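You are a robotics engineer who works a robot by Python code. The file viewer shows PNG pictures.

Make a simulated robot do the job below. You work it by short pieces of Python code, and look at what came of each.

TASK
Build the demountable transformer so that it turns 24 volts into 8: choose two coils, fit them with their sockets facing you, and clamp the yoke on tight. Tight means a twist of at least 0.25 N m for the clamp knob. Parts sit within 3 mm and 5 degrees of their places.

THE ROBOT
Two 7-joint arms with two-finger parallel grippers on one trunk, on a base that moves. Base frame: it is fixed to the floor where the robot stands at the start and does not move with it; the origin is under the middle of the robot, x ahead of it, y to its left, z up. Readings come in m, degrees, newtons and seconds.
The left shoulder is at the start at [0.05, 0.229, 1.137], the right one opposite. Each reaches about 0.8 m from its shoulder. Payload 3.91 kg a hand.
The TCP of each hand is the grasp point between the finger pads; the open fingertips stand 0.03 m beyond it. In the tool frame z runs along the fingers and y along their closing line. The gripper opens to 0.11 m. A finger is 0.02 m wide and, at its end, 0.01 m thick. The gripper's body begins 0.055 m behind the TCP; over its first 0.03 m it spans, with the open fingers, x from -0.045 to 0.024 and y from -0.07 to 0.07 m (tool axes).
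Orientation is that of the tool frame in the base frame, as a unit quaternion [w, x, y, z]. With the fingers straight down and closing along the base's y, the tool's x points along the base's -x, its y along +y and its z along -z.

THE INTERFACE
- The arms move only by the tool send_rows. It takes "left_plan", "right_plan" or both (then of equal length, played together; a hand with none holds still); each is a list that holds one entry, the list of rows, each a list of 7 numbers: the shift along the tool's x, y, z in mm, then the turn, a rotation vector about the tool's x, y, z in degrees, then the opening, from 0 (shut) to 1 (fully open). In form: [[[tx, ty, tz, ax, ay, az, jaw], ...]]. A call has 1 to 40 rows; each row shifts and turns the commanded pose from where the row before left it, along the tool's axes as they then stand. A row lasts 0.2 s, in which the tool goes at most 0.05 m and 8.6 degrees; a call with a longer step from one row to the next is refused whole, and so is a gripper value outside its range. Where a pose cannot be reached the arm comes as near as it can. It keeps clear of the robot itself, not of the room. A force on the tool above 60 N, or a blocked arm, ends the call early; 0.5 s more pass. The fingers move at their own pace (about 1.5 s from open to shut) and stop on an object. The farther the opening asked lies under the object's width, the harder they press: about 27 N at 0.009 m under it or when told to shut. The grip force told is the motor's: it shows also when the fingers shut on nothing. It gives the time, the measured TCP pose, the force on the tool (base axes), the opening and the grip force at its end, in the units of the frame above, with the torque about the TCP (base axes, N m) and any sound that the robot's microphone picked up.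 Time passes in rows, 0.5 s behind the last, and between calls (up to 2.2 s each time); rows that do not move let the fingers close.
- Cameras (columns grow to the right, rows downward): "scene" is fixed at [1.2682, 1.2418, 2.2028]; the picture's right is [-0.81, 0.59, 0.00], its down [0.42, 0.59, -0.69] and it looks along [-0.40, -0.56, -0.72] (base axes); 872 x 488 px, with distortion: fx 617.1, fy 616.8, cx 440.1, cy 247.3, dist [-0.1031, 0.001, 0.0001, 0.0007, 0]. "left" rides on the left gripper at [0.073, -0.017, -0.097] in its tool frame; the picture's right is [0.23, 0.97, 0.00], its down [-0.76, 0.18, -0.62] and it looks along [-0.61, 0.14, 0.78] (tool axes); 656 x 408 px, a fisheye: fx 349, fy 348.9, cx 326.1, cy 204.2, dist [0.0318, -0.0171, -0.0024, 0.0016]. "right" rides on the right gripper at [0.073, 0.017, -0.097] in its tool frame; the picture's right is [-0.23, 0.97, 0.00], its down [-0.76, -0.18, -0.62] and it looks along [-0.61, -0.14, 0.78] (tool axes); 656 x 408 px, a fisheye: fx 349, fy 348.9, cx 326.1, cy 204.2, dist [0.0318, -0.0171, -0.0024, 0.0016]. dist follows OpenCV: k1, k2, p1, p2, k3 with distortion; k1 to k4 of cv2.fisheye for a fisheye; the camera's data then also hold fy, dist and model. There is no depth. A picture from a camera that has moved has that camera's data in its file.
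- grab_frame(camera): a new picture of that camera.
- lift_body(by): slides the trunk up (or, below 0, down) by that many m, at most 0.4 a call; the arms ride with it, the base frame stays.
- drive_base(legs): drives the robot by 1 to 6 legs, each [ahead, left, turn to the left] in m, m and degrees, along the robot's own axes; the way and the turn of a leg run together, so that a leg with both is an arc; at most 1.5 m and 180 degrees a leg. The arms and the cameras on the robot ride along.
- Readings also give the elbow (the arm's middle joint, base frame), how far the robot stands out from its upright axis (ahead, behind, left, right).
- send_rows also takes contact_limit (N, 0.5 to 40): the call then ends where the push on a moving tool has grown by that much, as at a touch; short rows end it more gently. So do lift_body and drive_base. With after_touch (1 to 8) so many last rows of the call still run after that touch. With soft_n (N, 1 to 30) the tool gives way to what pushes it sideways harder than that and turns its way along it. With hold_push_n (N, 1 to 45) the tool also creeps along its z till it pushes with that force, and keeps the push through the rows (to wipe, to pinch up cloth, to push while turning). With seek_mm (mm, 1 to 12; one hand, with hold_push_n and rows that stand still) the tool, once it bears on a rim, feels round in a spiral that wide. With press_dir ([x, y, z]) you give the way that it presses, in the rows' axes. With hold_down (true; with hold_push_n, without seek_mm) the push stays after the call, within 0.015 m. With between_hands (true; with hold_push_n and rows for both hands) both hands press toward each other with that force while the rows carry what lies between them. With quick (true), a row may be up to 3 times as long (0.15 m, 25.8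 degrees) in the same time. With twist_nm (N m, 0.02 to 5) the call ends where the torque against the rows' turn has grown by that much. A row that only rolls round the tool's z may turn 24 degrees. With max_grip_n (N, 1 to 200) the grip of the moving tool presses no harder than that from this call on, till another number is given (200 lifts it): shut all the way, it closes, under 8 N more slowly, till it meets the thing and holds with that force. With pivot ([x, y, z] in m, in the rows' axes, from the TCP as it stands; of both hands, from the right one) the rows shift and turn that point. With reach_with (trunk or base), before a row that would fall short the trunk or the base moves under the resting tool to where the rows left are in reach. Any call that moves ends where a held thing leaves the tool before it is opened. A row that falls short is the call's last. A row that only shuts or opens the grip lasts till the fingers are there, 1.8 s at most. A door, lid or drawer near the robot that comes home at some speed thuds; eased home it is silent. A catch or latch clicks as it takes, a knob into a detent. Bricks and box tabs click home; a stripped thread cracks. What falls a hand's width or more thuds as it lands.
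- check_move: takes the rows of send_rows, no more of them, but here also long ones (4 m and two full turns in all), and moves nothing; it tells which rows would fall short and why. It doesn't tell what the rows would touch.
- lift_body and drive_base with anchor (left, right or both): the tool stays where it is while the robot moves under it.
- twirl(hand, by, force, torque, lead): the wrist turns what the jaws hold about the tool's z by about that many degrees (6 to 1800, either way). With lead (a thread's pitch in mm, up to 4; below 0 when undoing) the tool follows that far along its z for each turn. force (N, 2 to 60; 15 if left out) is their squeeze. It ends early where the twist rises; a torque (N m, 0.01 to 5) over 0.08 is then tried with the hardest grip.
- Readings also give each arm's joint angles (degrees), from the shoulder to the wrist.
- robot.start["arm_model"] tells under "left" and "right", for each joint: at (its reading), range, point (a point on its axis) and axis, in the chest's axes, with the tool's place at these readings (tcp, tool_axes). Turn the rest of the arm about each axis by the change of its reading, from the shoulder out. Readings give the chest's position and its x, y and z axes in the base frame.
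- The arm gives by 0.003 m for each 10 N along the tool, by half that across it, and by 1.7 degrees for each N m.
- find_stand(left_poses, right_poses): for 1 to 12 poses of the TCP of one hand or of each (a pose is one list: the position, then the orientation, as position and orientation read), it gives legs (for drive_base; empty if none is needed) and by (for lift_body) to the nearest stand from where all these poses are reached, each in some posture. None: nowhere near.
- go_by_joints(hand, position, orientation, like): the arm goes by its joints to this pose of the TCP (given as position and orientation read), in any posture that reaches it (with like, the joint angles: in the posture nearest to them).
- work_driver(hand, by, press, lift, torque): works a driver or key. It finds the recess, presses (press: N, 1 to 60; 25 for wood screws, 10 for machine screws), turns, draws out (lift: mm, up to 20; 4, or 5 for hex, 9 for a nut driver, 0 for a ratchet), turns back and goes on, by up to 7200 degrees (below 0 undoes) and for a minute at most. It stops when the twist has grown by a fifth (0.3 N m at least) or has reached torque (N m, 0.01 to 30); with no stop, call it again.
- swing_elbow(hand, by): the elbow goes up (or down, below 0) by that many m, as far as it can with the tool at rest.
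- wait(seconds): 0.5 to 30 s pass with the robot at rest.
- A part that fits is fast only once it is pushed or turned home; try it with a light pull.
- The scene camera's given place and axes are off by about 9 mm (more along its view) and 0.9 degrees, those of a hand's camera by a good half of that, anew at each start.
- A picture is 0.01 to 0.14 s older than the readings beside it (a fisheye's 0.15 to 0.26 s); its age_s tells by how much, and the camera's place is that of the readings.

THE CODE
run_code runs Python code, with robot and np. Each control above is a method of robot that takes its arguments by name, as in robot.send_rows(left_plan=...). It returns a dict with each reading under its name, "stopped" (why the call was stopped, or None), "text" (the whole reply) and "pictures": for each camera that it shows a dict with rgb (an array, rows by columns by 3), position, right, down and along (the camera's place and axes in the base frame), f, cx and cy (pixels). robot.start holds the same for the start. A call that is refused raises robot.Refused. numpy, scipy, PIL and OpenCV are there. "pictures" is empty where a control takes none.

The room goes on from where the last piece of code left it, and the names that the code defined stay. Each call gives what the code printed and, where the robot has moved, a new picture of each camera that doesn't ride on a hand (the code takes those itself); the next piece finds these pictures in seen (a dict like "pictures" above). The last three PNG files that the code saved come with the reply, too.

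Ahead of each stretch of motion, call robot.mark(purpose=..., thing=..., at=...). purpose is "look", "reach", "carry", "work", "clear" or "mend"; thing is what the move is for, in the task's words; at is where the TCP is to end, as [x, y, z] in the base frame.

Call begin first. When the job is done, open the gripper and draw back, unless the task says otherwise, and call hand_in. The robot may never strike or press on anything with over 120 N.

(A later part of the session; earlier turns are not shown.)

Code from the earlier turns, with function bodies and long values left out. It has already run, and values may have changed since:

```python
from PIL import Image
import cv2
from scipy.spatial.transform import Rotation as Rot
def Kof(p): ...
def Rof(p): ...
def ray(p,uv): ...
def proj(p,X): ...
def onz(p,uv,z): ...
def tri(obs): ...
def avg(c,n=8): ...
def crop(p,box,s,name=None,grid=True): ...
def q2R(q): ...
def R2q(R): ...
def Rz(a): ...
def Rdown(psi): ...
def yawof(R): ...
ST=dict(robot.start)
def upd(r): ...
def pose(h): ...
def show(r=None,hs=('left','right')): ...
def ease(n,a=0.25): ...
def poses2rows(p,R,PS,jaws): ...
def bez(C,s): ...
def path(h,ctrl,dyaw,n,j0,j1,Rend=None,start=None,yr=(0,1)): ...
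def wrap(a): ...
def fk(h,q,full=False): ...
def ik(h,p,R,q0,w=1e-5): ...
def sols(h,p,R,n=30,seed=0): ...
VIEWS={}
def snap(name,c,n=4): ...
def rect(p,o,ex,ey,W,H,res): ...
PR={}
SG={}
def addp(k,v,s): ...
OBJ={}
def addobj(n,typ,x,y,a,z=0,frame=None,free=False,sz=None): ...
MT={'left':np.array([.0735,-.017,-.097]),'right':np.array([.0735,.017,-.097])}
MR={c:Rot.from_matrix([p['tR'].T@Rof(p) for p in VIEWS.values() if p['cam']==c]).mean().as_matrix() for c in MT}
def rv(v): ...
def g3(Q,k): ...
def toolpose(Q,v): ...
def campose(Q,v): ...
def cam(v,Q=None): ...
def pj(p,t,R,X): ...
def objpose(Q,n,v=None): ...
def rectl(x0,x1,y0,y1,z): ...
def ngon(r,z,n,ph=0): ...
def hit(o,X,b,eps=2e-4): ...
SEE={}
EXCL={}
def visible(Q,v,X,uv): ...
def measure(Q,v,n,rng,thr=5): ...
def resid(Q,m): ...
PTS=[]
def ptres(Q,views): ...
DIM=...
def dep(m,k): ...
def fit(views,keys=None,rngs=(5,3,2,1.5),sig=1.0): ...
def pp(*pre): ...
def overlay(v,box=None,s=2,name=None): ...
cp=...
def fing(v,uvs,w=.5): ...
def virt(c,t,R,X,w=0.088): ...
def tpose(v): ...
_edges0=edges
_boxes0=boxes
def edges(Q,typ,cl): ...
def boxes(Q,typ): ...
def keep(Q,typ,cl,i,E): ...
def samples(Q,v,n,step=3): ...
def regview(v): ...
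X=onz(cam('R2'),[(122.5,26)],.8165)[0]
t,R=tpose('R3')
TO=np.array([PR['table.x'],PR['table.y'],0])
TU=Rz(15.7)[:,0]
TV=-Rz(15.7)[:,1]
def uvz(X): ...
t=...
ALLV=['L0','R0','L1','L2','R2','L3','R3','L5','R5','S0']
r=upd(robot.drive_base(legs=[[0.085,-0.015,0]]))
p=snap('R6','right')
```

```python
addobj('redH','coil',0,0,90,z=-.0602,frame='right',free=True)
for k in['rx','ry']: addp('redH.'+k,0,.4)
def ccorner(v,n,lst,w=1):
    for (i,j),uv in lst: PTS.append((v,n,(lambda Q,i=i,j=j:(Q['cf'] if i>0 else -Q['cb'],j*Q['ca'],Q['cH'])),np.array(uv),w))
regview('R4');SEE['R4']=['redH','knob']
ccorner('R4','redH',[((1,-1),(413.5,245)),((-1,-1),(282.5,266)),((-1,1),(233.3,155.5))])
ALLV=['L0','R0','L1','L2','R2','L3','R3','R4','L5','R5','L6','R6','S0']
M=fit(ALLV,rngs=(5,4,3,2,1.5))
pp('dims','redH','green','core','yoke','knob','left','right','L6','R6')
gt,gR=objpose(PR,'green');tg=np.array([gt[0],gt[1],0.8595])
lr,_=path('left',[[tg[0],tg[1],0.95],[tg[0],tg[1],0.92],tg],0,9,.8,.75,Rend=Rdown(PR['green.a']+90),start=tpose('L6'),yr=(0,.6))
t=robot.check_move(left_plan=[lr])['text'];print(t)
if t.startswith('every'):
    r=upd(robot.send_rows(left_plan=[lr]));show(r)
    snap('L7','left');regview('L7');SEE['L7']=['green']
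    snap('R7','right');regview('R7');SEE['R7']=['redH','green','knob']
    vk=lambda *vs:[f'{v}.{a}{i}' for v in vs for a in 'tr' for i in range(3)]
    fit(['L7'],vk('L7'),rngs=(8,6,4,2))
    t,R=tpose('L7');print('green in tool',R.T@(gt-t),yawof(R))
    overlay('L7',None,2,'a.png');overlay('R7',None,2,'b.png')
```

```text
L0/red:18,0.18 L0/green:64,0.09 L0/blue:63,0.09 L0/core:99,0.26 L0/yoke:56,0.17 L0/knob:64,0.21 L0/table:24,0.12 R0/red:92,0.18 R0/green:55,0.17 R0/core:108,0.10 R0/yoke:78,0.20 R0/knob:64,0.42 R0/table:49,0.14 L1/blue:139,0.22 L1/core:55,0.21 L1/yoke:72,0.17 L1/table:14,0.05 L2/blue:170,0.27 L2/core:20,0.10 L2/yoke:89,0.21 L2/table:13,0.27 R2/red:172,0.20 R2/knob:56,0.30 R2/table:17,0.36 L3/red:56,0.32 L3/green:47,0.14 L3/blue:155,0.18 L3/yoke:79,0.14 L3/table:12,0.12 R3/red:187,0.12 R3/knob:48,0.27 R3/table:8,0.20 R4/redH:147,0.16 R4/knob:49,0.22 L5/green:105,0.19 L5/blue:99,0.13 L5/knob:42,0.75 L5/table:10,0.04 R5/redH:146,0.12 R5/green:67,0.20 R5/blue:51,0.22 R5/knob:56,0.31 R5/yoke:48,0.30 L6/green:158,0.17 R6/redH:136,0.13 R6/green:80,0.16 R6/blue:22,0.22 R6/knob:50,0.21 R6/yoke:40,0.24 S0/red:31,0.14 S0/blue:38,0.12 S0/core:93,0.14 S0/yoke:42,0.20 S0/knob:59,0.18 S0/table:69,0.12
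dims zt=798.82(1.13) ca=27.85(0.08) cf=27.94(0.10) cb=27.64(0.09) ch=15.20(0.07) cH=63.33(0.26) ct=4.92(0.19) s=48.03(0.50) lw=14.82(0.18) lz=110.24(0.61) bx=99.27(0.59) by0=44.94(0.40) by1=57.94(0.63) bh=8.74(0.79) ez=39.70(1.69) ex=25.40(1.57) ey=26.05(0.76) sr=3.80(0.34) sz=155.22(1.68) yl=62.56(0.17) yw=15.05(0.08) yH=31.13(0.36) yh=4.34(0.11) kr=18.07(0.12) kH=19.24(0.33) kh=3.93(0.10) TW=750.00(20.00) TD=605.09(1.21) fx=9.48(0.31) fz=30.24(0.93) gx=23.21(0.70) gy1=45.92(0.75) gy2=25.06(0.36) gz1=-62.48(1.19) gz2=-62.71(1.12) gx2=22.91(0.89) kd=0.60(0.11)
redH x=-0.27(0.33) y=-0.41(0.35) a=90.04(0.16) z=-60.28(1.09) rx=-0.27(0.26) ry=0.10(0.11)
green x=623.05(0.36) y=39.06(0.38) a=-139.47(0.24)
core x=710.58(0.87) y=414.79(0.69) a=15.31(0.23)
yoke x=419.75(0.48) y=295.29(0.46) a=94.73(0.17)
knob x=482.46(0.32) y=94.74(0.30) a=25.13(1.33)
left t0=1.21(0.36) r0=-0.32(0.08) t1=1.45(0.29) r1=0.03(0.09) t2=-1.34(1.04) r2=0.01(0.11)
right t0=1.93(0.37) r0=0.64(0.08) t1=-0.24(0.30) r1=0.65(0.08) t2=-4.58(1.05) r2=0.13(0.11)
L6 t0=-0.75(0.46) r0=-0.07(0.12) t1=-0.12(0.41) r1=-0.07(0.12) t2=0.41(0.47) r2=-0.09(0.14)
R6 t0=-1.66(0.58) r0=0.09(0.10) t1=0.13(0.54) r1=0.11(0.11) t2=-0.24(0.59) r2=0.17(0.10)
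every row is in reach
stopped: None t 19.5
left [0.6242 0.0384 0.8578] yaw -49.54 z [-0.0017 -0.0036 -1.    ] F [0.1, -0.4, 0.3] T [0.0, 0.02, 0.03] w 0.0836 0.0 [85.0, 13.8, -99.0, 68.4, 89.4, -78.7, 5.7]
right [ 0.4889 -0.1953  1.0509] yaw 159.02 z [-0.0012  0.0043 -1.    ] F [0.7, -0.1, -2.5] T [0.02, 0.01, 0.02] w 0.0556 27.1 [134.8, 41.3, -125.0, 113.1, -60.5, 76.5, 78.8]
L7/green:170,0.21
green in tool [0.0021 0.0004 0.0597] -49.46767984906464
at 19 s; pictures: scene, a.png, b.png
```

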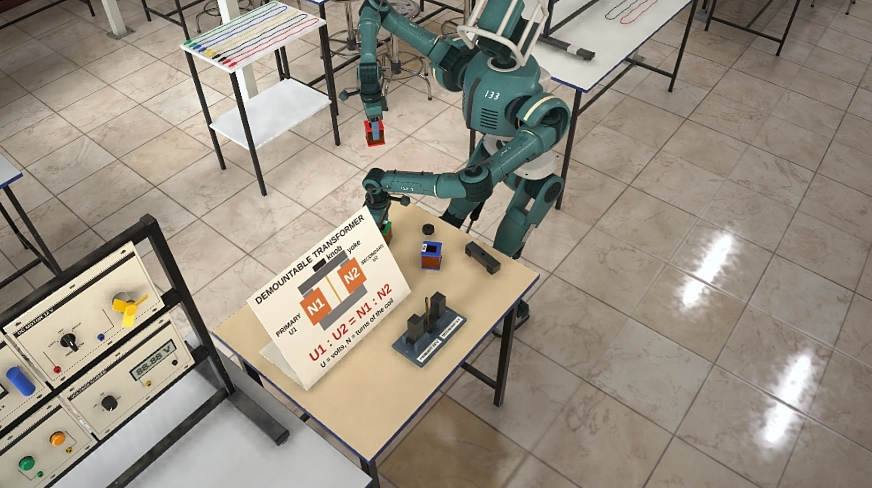

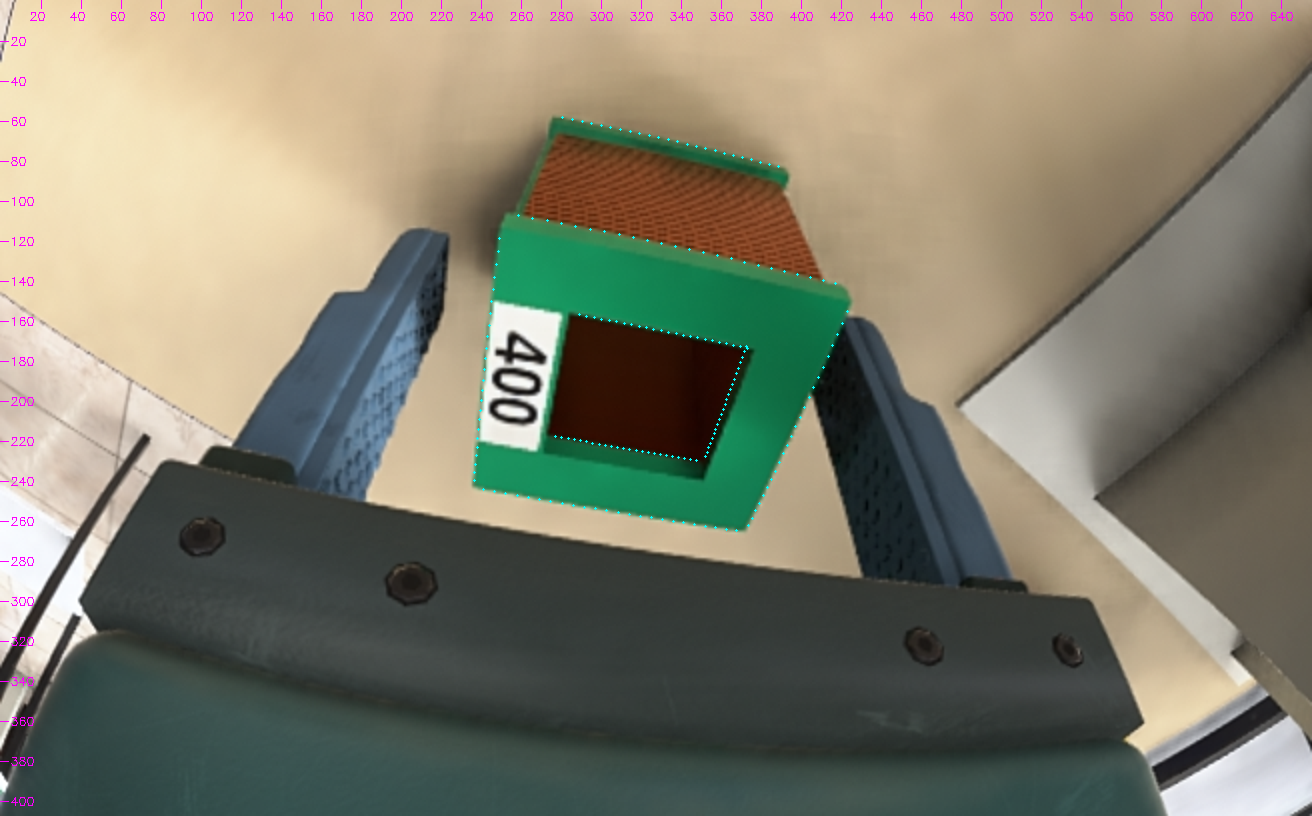

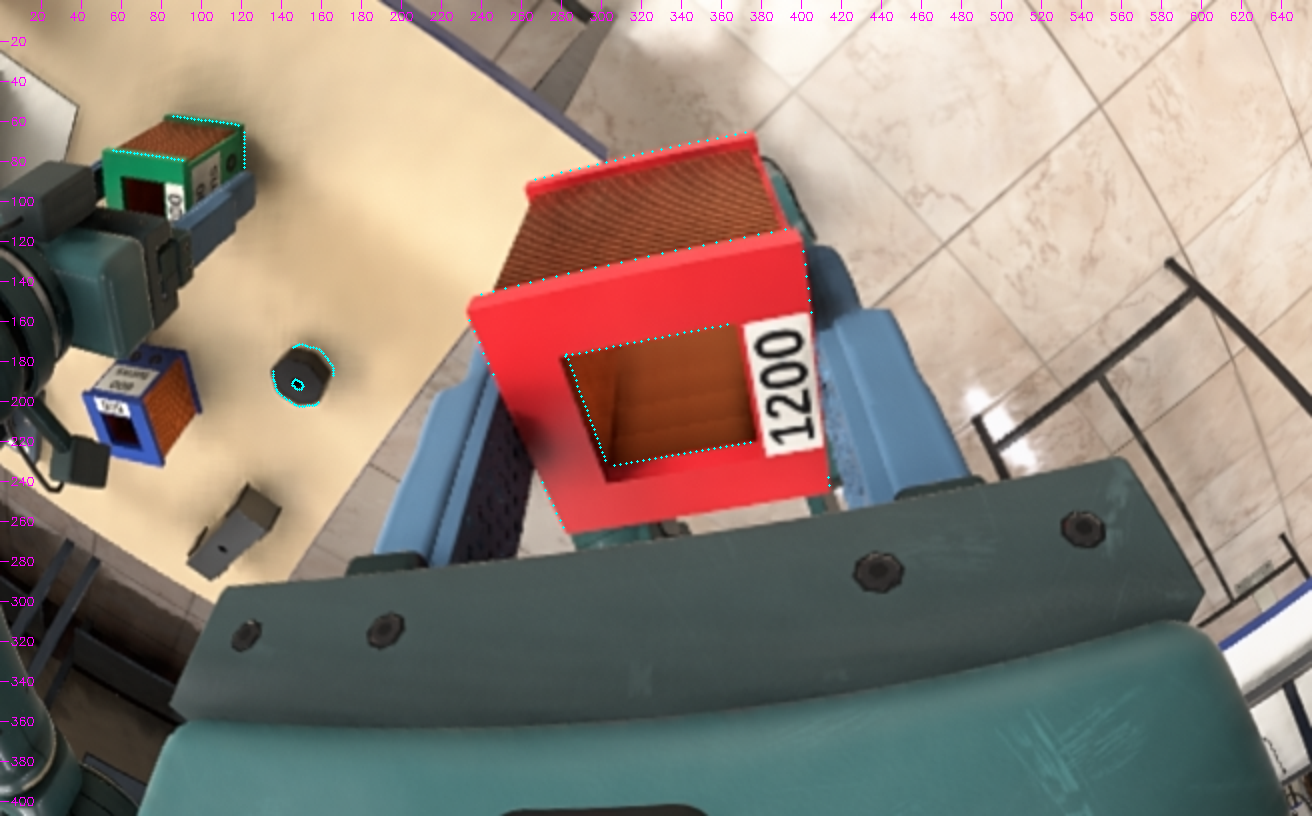

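```python
r=upd(robot.send_rows(left_plan=[[[1.8,0.3,0,0,0,0,.62],[0,0,0,0,0,0,0]]]));show(r,['left'])
snap('L8','left');regview('L8')
if .048<ST['left_gripper_width']<.06:
    p0,_=pose('left')
    lr,_=path('left',[p0+[0,0,.10],[.57,.06,1.04],[.485,.135,1.05]],-40.5,11,0,0,yr=(.3,1))
    t=robot.check_move(left_plan=[lr])['text'];print(t,np.linalg.norm(np.array(lr)[:,3:6],axis=1).max())
    if t.startswith('every'):
        robot.mark(purpose='carry',thing='green 400-turn coil',at=[.485,.135,1.05])
        r=upd(robot.send_rows(left_plan=[lr]));show(r);print(r['stands out'])
        snap('L9','left');regview('L9');snap('R9','right');regview('R9')
        crop(VIEWS['L9'],(0,0,656,408),2,'b.png')
c=TO+0.3*TU-0.4*TV
ims=[rect(cam(v),c,TU,TV,600,600,.004) for v in ['L0','S0']]
for im in ims:
    cv2.circle(im,(int(300+.11/.004),int(300+.08/.004)),int(.3/.004),(255,0,0),1);cv2.rectangle(im,(int(300-.3/.004),int(300+.4/.004)),(int(300+.45/.004),int(300+1/.004)),(0,0,255),1)
Image.fromarray(np.hstack(ims)).save('a.png')
print(uvz(onz(cam('S0'),[(285,440),(372,478),(205,360)],.8)))
```

```text
stopped: None t 20.9
left [0.6231 0.0398 0.8582] yaw -49.39 z [-0.0017 -0.0036 -1.    ] F [0.7, -0.9, 0.4] T [-0.08, 0.11, 0.01] w 0.0559 26.9 [85.0, 14.3, -99.0, 69.2, 89.2, -78.7, 5.9]
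every row is in reach 6.427555479092195
stopped: None t 23.6
left [0.4837 0.1349 1.0508] yaw -90.16 z [ 0.0028  0.0028 -1.    ] F [0.5, -0.5, -4.3] T [0.01, 0.0, 0.02] w 0.0559 26.6 [103.5, 42.8, -86.1, 112.7, 104.1, -98.1, -18.9]
right [ 0.4891 -0.1953  1.0508] yaw 159.02 z [-0.0012  0.0043 -1.    ] F [-0.7, 0.1, -3.7] T [-0.01, 0.0, -0.05] w 0.0556 27.2 [134.7, 41.4, -125.0, 113.1, -60.5, 76.4, 78.8]
[0.491, 0.295, 0.485, 0.492]
[[ 0.8464  0.1954  0.8   ]
 [ 0.7829 -0.0355  0.8   ]
 [ 0.8275  0.5395  0.8   ]]
at 24 s; pictures: scene, b.png, a.png
```

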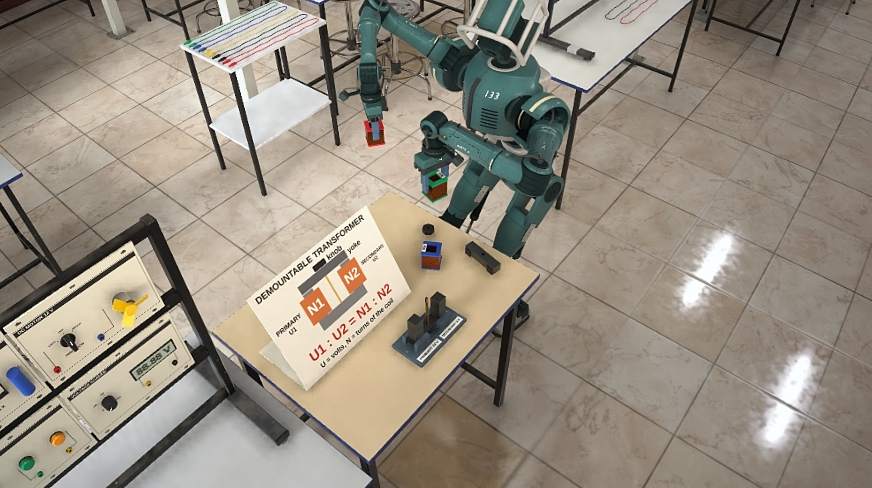

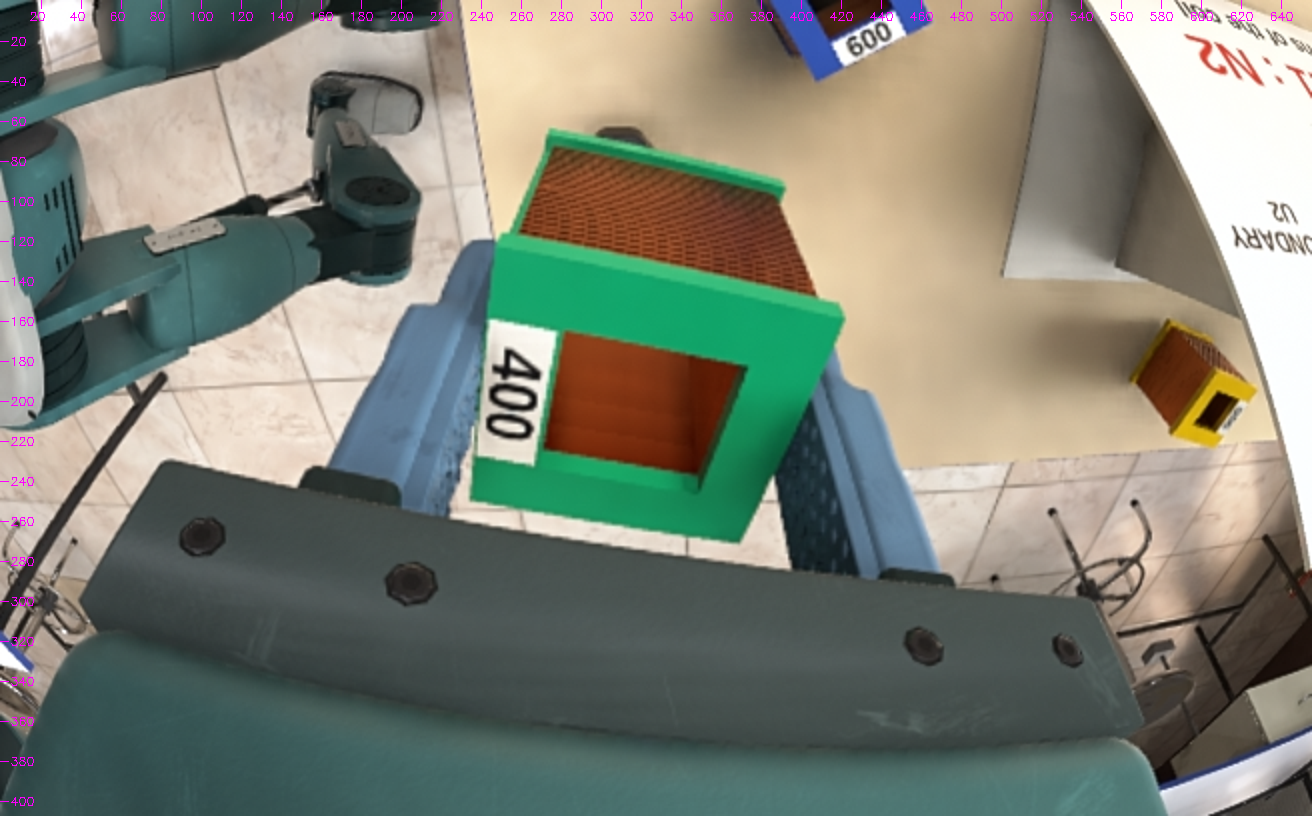

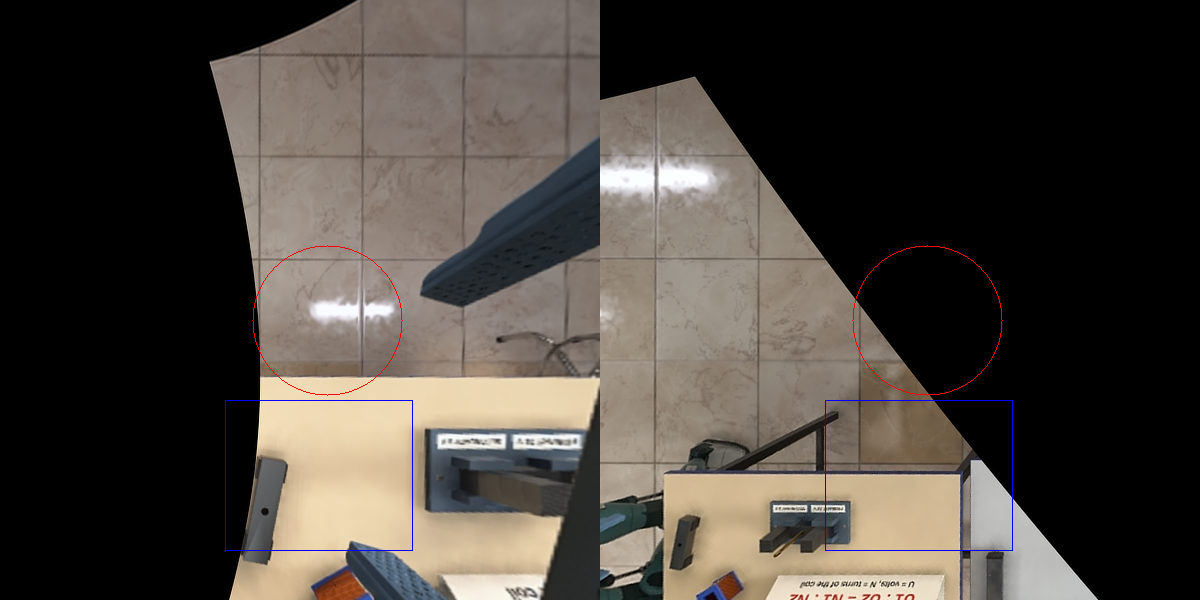

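```python
def legs_to(start,wps):
    out=[];x=np.array(start,float)
    for w in wps:
        w=np.array(w,float);th=np.radians(w[2]-x[2]);d=Rz(x[2])[:2,:2].T@(w[:2]-x[:2])
        V=np.eye(2) if abs(th)<1e-6 else np.array([[np.sin(th),-(1-np.cos(th))],[1-np.cos(th),np.sin(th)]])/th
        out.append([float(a) for a in np.r_[np.linalg.solve(V,d),np.degrees(th)]]);x=w
    return out
def W(u,v,z=0): return TO+u*TU+v*TV+[0,0,z]
wps=[list(W(-.385,0)[:2])+[0],list(W(0,-.385)[:2])+[-74.5],list(W(.41,-.32)[:2])+[-74.5]]
legs=legs_to([.085,-.015,0],wps);print(legs)
robot.mark(purpose='carry',thing='the two coils, to the front of the core',at=list(W(.425,.128,1.05)))
r=upd(robot.drive_base(legs=legs));print(r['text'])
addobj('greenH','coil',0,0,-90,z=-.0597,frame='left',free=True)
for k in['rx','ry']: addp('greenH.'+k,0,.4)
snap('L10','left');regview('L10');SEE['L10']=['greenH','core','table'];overlay('L10',None,2,'a.png')
snap('R10','right');regview('R10');SEE['R10']=['redH','core','yoke','blue','table'];overlay('R10',None,2,'b.png');
```

```text
[[-0.14306646079978852, 0.3470717468201946, 0.0], [-0.08088408260953721, 0.5791871027280862, -74.5], [0.06356843691751465, 0.41022439448168363, 0.0]]
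time: 36.3
left_position: [0.8731, 0.548, 1.0502]
left_orientation: [0.001, 0.988, 0.154, 0.001]
left_contact_force: [0.1, 0.4, -4.4]
left_ft_torque: [0.0, -0.03, 0.01]
left_gripper_width: 0.0559
left_grasp_force: 26.6
left_joint angles: [103.4, 42.7, -86.1, 112.6, 104.0, -98.1, -18.8]
left_elbow: [1.1005, 0.7392, 1.1972]
right_position: [0.5584, 0.4444, 1.0495]
right_orientation: [0.003, -0.688, 0.726, -0.001]
right_contact_force: [0.0, 0.5, -3.9]
right_ft_torque: [0.02, -0.02, 0.0]
right_gripper_width: 0.0556
right_grasp_force: 27.0
right_joint angles: [134.7, 41.4, -125.0, 113.1, -60.5, 76.4, 78.8]
right_elbow: [0.2795, 0.5322, 1.2974]
trunk travel left (down, up): [-0.357, 0.146]
robot x, y, heading: [0.6086, 0.8784, -72.3]
stands out: [0.491, 0.295, 0.484, 0.492]
chest position: [0.6083, 0.8809, 1.1371]
chest axes: [[0.3044, -0.9525, -0.0003], [0.9525, 0.3044, 0.0002], [-0.0001, -0.0004, 1.0]]
cut short: leg 2
at 36 s; pictures: scene, a.png, b.png
```

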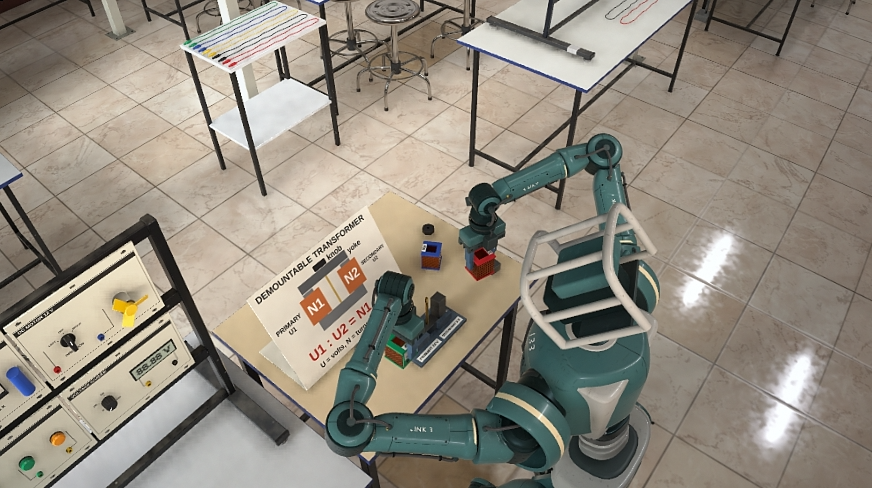

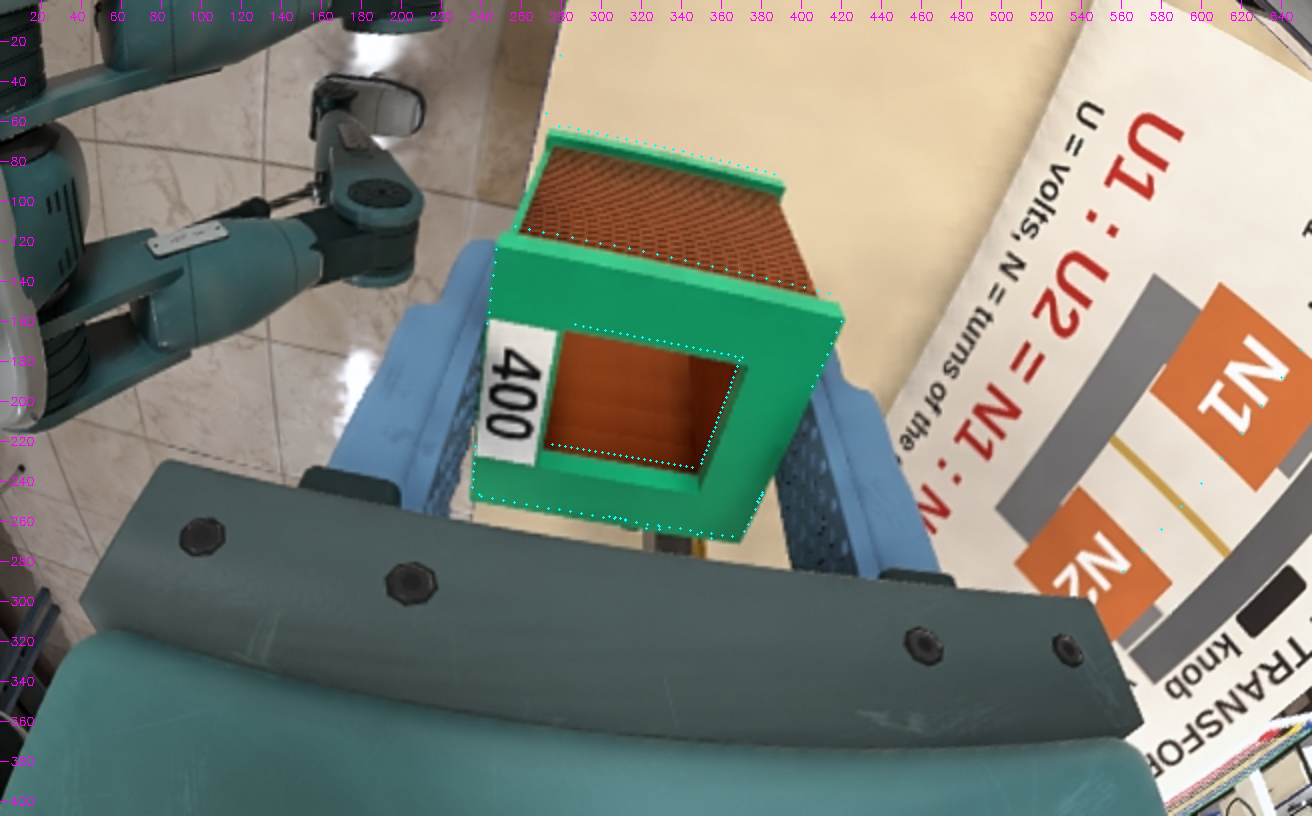

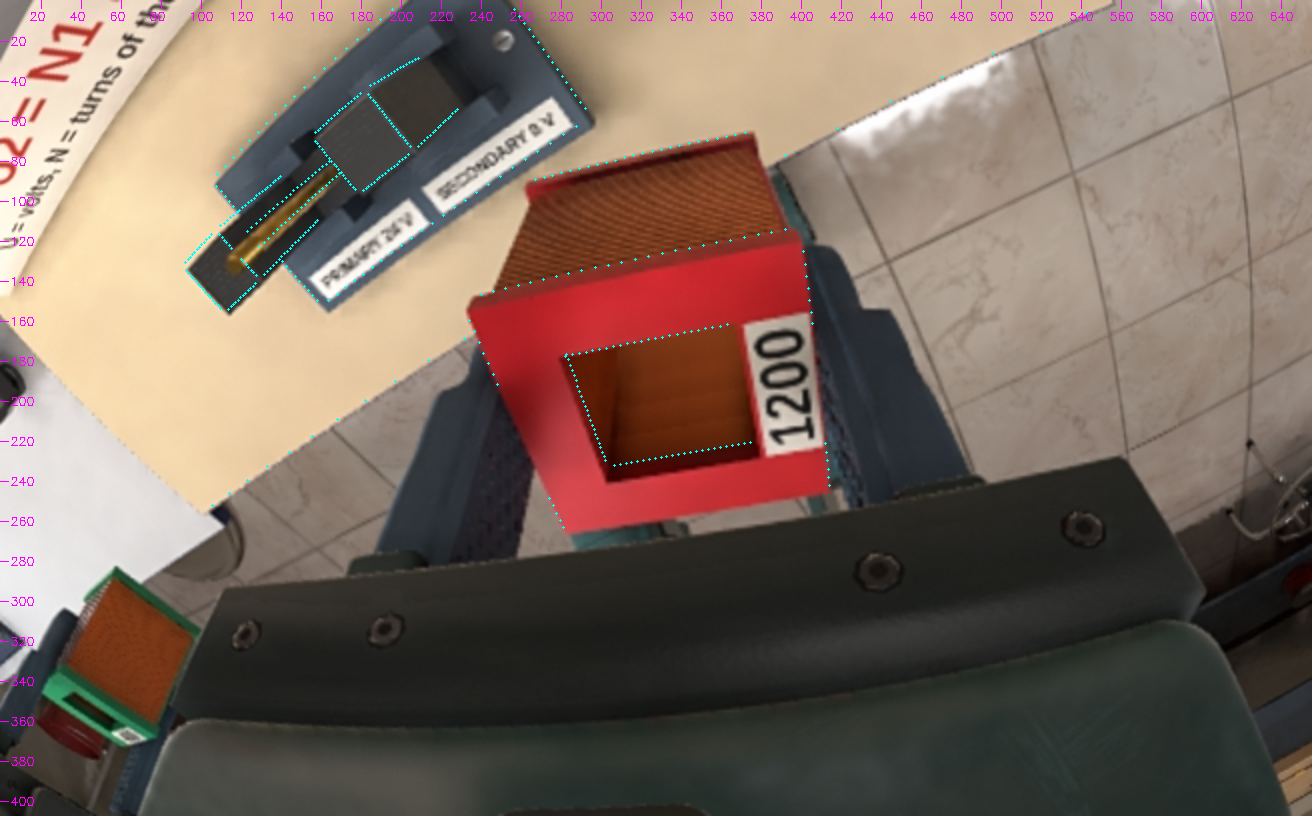

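```python
SEE['L10']=['greenH'];SEE['L9']=['greenH'];SEE['L8']=['greenH'];SEE['R10']=['redH','core','greenH'];VIEWS['R10']['mate']='L10'
ccorner('L9','greenH',[((1,1),(234.5,249.5)),((-1,1),(369.8,271)),((-1,-1),(422.3,158.5))])
ALLV=['L0','R0','L1','L2','R2','L3','R3','R4','L5','R5','L6','R6','L7','L9','L10','R10','S0']
fit(['L9'],[k for k in PR if k.startswith('greenH')],rngs=(5,3,2))
M=fit(ALLV,rngs=(4,3,2,1.5))
pp('dims','redH','greenH','core','left','right','L10','R10')
def legtop(sg):
    t,R=objpose(PR,'core'); return t+R@[sg*PR['s'],0,PR['lz']]
tg=legtop(1)+[0,0,.0603+.014]
rr,PS=path('right',[[tg[0]-.03,tg[1],1.06],[tg[0]+.004,tg[1],1.06],[tg[0],tg[1],1.04],tg],wrap(PR['core.a']-yawof(tpose('R10')[1])),16,0,0,start=tpose('R10'),yr=(0,.8))
print(np.linalg.norm(np.array(rr)[:,3:6],axis=1).max());print(np.array([np.r_[uvz(p),yawof(R)] for p,R in PS]))
t=robot.check_move(right_plan=[rr+[[0,0,85,0,0,0,0]]])['text'];print(t)
```

```text
L9/greenH:174,0.16
L0/red:18,0.12 L0/green:63,0.12 L0/blue:63,0.11 L0/core:100,0.25 L0/yoke:55,0.15 L0/knob:59,0.20 L0/table:24,0.12 R0/red:93,0.19 R0/green:55,0.16 R0/core:109,0.12 R0/yoke:78,0.19 R0/knob:64,0.47 R0/table:49,0.15 L1/blue:138,0.22 L1/core:55,0.14 L1/yoke:72,0.17 L1/table:14,0.05 L2/blue:170,0.27 L2/core:21,0.10 L2/yoke:89,0.19 L2/table:13,0.22 R2/red:172,0.19 R2/knob:56,0.29 R2/table:18,0.35 L3/red:58,0.30 L3/green:48,0.07 L3/blue:154,0.17 L3/yoke:79,0.16 L3/table:12,0.09 R3/red:188,0.12 R3/knob:46,0.17 R3/table:7,0.16 R4/redH:138,0.15 R4/knob:47,0.21 L5/green:105,0.18 L5/blue:99,0.15 L5/knob:41,0.67 L5/table:10,0.07 R5/redH:147,0.13 R5/green:70,0.19 R5/blue:52,0.21 R5/knob:50,0.23 R5/yoke:46,0.33 L6/green:158,0.17 R6/redH:137,0.14 R6/green:80,0.16 R6/blue:22,0.16 R6/knob:47,0.19 R6/yoke:40,0.22 L7/green:182,0.16 L9/greenH:165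,0.14 L10/greenH:175,0.15 R10/redH:148,0.14 R10/core:238,0.13 R10/greenH:71,0.13 S0/red:31,0.17 S0/blue:38,0.13 S0/core:104,0.14 S0/yoke:42,0.17 S0/knob:59,0.19 S0/table:63,0.16
dims zt=798.36(1.10) ca=27.89(0.07) cf=27.93(0.08) cb=27.67(0.07) ch=15.19(0.06) cH=63.52(0.21) ct=4.90(0.14) s=48.12(0.22) lw=14.92(0.10) lz=110.12(0.46) bx=99.63(0.37) by0=44.86(0.28) by1=55.61(0.32) bh=10.11(0.70) ez=39.68(1.69) ex=25.51(1.55) ey=26.06(0.76) sr=4.09(0.15) sz=155.22(1.66) yl=62.60(0.16) yw=15.06(0.08) yH=31.41(0.34) yh=4.34(0.12) kr=18.19(0.12) kH=19.41(0.30) kh=3.96(0.09) TW=750.00(20.00) TD=605.80(1.08) fx=9.50(0.31) fz=30.26(0.93) gx=23.42(0.67) gy1=45.67(0.72) gy2=24.96(0.34) gz1=-62.74(1.17) gz2=-62.92(1.11) gx2=23.20(0.86) kd=0.63(0.11)
redH x=-0.23(0.29) y=-0.51(0.33) a=90.10(0.14) z=-60.50(1.07) rx=-0.29(0.24) ry=0.03(0.10)
greenH x=0.66(0.28) y=0.03(0.28) a=-90.07(0.15) z=-58.83(1.06) rx=0.01(0.21) ry=0.02(0.10)
core x=710.00(0.58) y=415.99(0.41) a=15.60(0.13)
left t0=1.08(0.32) r0=-0.34(0.08) t1=1.39(0.27) r1=0.10(0.08) t2=-1.44(1.03) r2=-0.12(0.09)
right t0=2.01(0.33) r0=0.63(0.07) t1=-0.40(0.27) r1=0.67(0.08) t2=-4.68(1.04) r2=0.07(0.09)
L10 t0=-0.22(0.65) r0=-0.02(0.14) t1=-0.89(0.59) r1=-0.01(0.14) t2=0.42(0.55) r2=-0.07(0.15)
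R10 t0=1.09(0.51) r0=0.05(0.11) t1=-0.32(0.51) r1=0.09(0.11) t2=0.29(0.53) r2=-0.15(0.11)
6.795315364704295
[[ 0.2433  0.0606  1.05   85.4583]
 [ 0.2533  0.0644  1.0507 81.7071]
 [ 0.2683  0.0701  1.0516 76.0932]
 [ 0.2859  0.0768  1.0527 69.4711]
 [ 0.3041  0.0836  1.0537 62.6758]
 [ 0.3222  0.0903  1.0546 55.8805]
 [ 0.3404  0.097   1.0553 49.0852]
 [ 0.3586  0.1037  1.0555 42.2899]
 [ 0.3768  0.1103  1.0551 35.4946]
 [ 0.395   0.1168  1.0532 28.6993]
 [ 0.4123  0.1228  1.0472 21.9041]
 [ 0.4229  0.1264  1.032  15.5987]
 [ 0.4252  0.1271  1.0133 15.5987]
 [ 0.4253  0.1272  0.9973 15.5987]
 [ 0.4252  0.1271  0.9865 15.5987]
 [ 0.4252  0.1271  0.9828 15.5987]]
every row is in reach
at 36 s; pictures: scene
```

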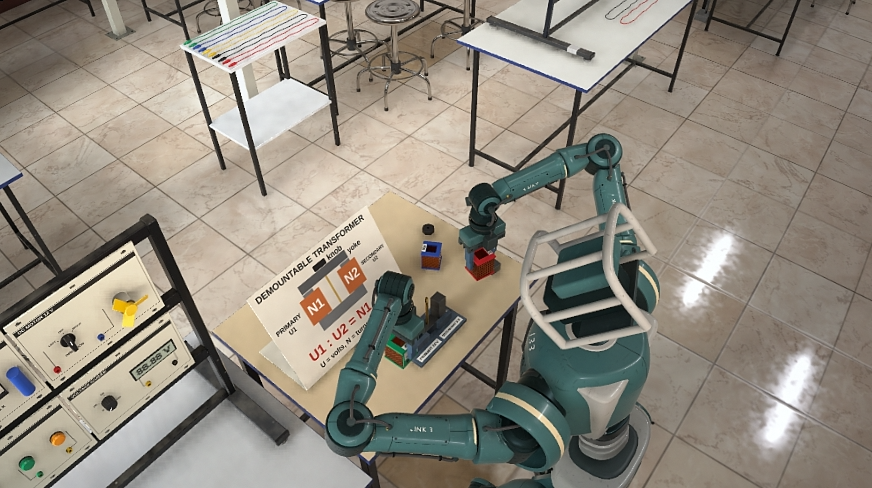

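```python
robot.mark(purpose='carry',thing='red 1200-turn coil onto the primary leg',at=list(legtop(1)+[0,0,-.01]))
r=upd(robot.send_rows(right_plan=[rr]));show(r)
snap('R11','right',8);regview('R11');SEE['R11']=['redH','core','yoke','blue']
snap('L11','left',4);regview('L11');SEE['L11']=['greenH','redH'];VIEWS['L11']['mate']='R11'
fit(['R11'],vk('R11'),rngs=(6,4,2,1.5));pp('R11')
def relto(v,n,sg):
    t,R=objpose(PR,n,v);_,cR=objpose(PR,'core');d=cR.T@(t-legtop(sg))*1000
    print(v,n,'bottom rel leg top (mm)',d.round(2),'yaw',round(np.degrees(np.arctan2(R[1,0],R[0,0]))-PR['core.a'],2),'lean',np.degrees(cR.T@R[:,2])[:2].round(2));return d
relto('R11','redH',1)
overlay('R11',None,2,'a.png');overlay('R11',(200,0,440,130),5,'b.png');
```

```text
stopped: None t 40.3
left [0.8743 0.5483 1.0512] yaw -162.28 z [ 0.0023 -0.0017 -1.    ] F [-0.2, -0.6, -3.9] T [-0.02, -0.04, -0.03] w 0.0559 27.0 [103.4, 42.7, -86.1, 112.6, 104.0, -98.1, -18.8]
right [0.7554 0.4283 0.9835] yaw 15.63 z [-0.0025  0.0037 -1.    ] F [-0.4, 0.8, -4.2] T [-0.01, -0.02, -0.01] w 0.0556 26.9 [123.5, 1.2, -130.8, 82.1, -45.6, 63.0, 148.9]
R11/redH:141,0.15 R11/core:46,0.35
R11 t0=-0.25(0.47) r0=0.11(0.11) t1=-0.22(0.31) r1=-0.08(0.13) t2=0.44(0.58) r2=-0.06(0.14)
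R11 redH bottom rel leg top (mm) [-1.59 -0.65 14.95] yaw 90.07 lean [ 0.01 -0.04]
at 40 s; pictures: scene, a.png, b.png
```

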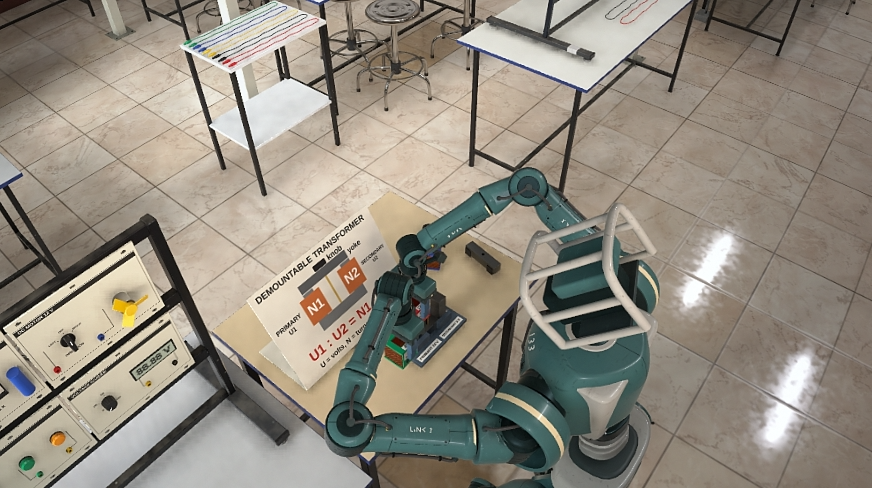

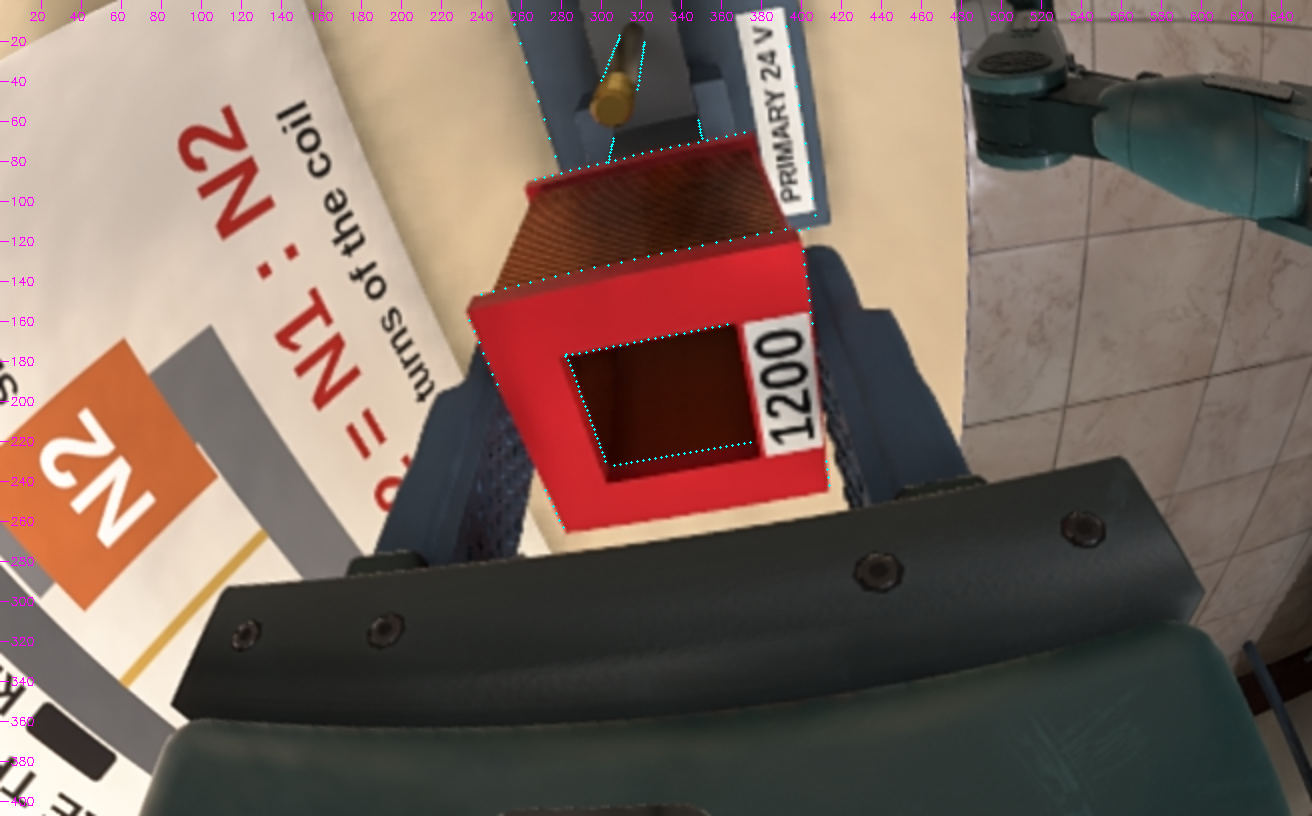

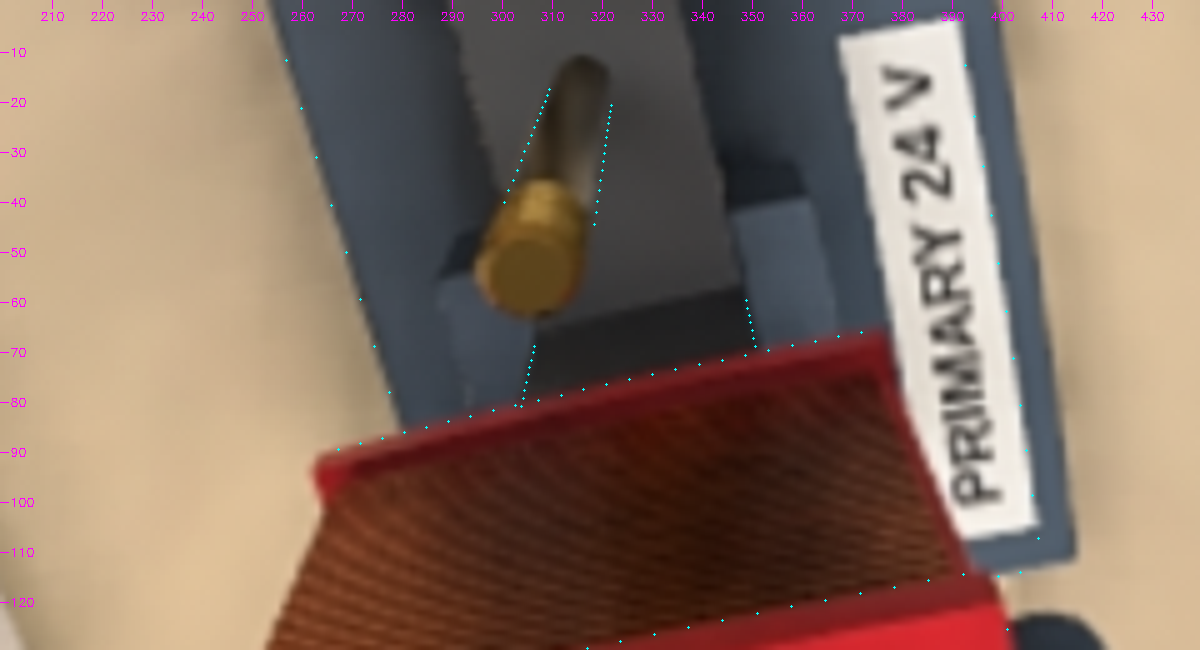

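```python
for k,v,s in [('by1',.060,.001),('lx0',.004,.002),('lx1',.092,.003),('ly0',.037,.002),('ly1',.056,.002),('ez',.040,.002),('ex',.026,.002),('ey',.027,.002),('sr',.0035,.0005)]: addp(k,v,s)
DIM['core']+=['lx0','lx1','ly0','ly1','ez','ex','ey']
ct_,cR=objpose(PR,'core')
print((onz(cam('R11'),[(367,7),(391.5,3),(407.5,104.5)],ct_[2]+.01)-ct_)@cR,(onz(cam('R10'),[(209.5,93),(219,107),(277,47.5),(287,62),(153,138),(163.5,151)],ct_[2]+.01)-ct_)@cR)
print((onz(cam('R11'),[(345.5,42),(361.5,39),(287,56),(347.5,56.7),(316,16)],ct_[2]+.04)-ct_)@cR)
_edges1=edges
def edges(Q,typ,cl):
    E=_edges1(Q,typ,cl)
    if typ=='core':
        s,w,z,ex,ey=Q['s'],Q['lw'],Q['ez'],Q['ex'],Q['ey'];A=[]
        for g in(-1,1):
            A+=rectl(g*Q['lx0'],g*Q['lx1'],Q['ly0'],Q['ly1'],Q['bh']+.0003)+[((g*(s-w),-w,z),(g*(s-w),w,z)),((-(s-ex),g*w,z),(s-ex,g*w,z))]
            for j in(-1,1): A+=rectl(g*s-ex,g*s+ex,j*w,j*ey,z)
        E=np.concatenate([E,np.array(A)])
    return E
PTS[:]=[x for x in PTS if not(x[1]=='core' and x[2] in(cp['stud'],cp['ledge_f'],cp['ledge_b']))]
for v,uv in [('R11',(305.7,54.5)),('R10',(116,132.5)),('S0',(426,297.3)),('R0',(636,267.3))]: PTS.append((v,'core',cp['stud'],np.array(uv),1))
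PTS.append(('R11','core',lambda Q:(Q['bx'],Q['by1'],Q['bh']),np.array((414.8,111)),1))
ALLV=ALLV[:-1]+['R11','S0']
M=fit(ALLV,rngs=(3,3,2,1.5,1.5))
pp('dims','redH','greenH','core','left','right','R11','R10');relto('R11','redH',1)
overlay('R10',(80,0,320,170),5,'a.png');overlay('R11',(200,0,440,130),5,'b.png');overlay('L11',None,2,'c.png');
```

```text
[[0.0044 0.0371 0.01  ]
 [0.0046 0.0561 0.01  ]
 [0.0915 0.0562 0.01  ]] [[-0.0039  0.0355  0.01  ]
 [-0.0021  0.0542  0.01  ]
 [-0.0922  0.0373  0.01  ]
 [-0.0919  0.0551  0.01  ]
 [ 0.0929  0.0354  0.01  ]
 [ 0.0944  0.0561  0.01  ]]
[[ 0.0223  0.0153  0.04  ]
 [ 0.0225  0.0267  0.04  ]
 [ 0.0227 -0.027   0.04  ]
 [ 0.0332  0.0145  0.04  ]
 [-0.0003 -0.0002  0.04  ]]
L0/red:18,0.07 L0/green:63,0.08 L0/blue:62,0.10 L0/core:204,0.18 L0/yoke:55,0.17 L0/knob:47,0.21 L0/table:24,0.09 R0/red:92,0.20 R0/green:55,0.14 R0/core:150,0.15 R0/yoke:76,0.18 R0/knob:64,0.43 R0/table:49,0.12 L1/blue:137,0.21 L1/core:104,0.15 L1/yoke:73,0.21 L1/table:14,0.04 L2/blue:170,0.27 L2/core:20,0.08 L2/yoke:89,0.20 L2/table:13,0.15 R2/red:172,0.18 R2/knob:47,0.14 R2/table:21,0.20 L3/red:58,0.30 L3/green:48,0.08 L3/blue:154,0.18 L3/yoke:79,0.16 L3/table:12,0.07 R3/red:188,0.12 R3/knob:60,0.25 R3/table:11,0.18 R4/redH:139,0.16 R4/knob:59,0.23 L5/green:105,0.16 L5/blue:99,0.16 L5/knob:49,0.41 L5/table:9,0.13 R5/redH:137,0.13 R5/green:68,0.18 R5/blue:52,0.20 R5/knob:46,0.11 R5/yoke:44,0.30 L6/green:158,0.17 R6/redH:138,0.13 R6/green:80,0.15 R6/blue:22,0.15 R6/knob:45,0.15 R6/yoke:40,0.25 L7/green:184,0.17 L9/greenH:164,0.15 L10/greenH:163,0.14 R10/redH:149,0.15 R10/core:440,0.13 R10/greenH:69,0.14 R11/redH:141,0.15 R11/core:175,0.18 S0/red:31,0.12 S0/blue:38,0.13 S0/core:190,0.08 S0/yoke:42,0.16 S0/knob:59,0.24 S0/table:70,0.10
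dims zt=798.26(1.09) ca=27.87(0.06) cf=27.93(0.08) cb=27.66(0.07) ch=15.19(0.06) cH=63.66(0.20) ct=4.93(0.14) s=47.99(0.16) lw=15.02(0.07) lz=110.35(0.41) bx=99.27(0.31) by0=44.67(0.21) by1=61.38(0.21) bh=11.31(0.47) ez=41.54(0.44) ex=25.79(0.22) ey=26.74(0.23) sr=3.90(0.13) sz=155.18(0.89) yl=62.58(0.16) yw=15.05(0.08) yH=31.59(0.33) yh=4.34(0.12) kr=18.56(0.11) kH=19.48(0.28) kh=3.93(0.09) TW=750.00(20.00) TD=605.41(1.04) fx=9.50(0.31) fz=30.26(0.93) gx=23.39(0.66) gy1=45.68(0.71) gy2=24.96(0.34) gz1=-62.66(1.17) gz2=-62.86(1.11) gx2=23.15(0.85) kd=0.68(0.10) lx0=4.70(0.26) lx1=91.29(0.31) ly0=36.62(0.16) ly1=55.10(0.18)
redH x=-0.19(0.28) y=-0.53(0.31) a=90.12(0.12) z=-60.65(1.06) rx=-0.29(0.23) ry=0.02(0.09)
greenH x=0.68(0.28) y=0.03(0.28) a=-90.09(0.15) z=-58.96(1.06) rx=0.04(0.21) ry=-0.00(0.10)
core x=709.97(0.47) y=415.70(0.35) a=15.70(0.10)
left t0=1.06(0.31) r0=-0.34(0.07) t1=1.41(0.27) r1=0.10(0.08) t2=-1.39(1.03) r2=-0.09(0.09)
right t0=1.96(0.31) r0=0.66(0.07) t1=-0.38(0.25) r1=0.67(0.07) t2=-4.58(1.04) r2=0.06(0.08)
R11 t0=-0.18(0.48) r0=0.07(0.10) t1=-0.36(0.42) r1=-0.13(0.12) t2=0.14(0.54) r2=-0.11(0.12)
R10 t0=1.01(0.47) r0=-0.00(0.10) t1=-0.62(0.46) r1=0.08(0.10) t2=0.11(0.50) r2=-0.09(0.10)
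R11 redH bottom rel leg top (mm) [-1.25 -0.71 14.37] yaw 89.93 lean [-0.04  0.02]
at 40 s; pictures: a.png, b.png, c.png
```

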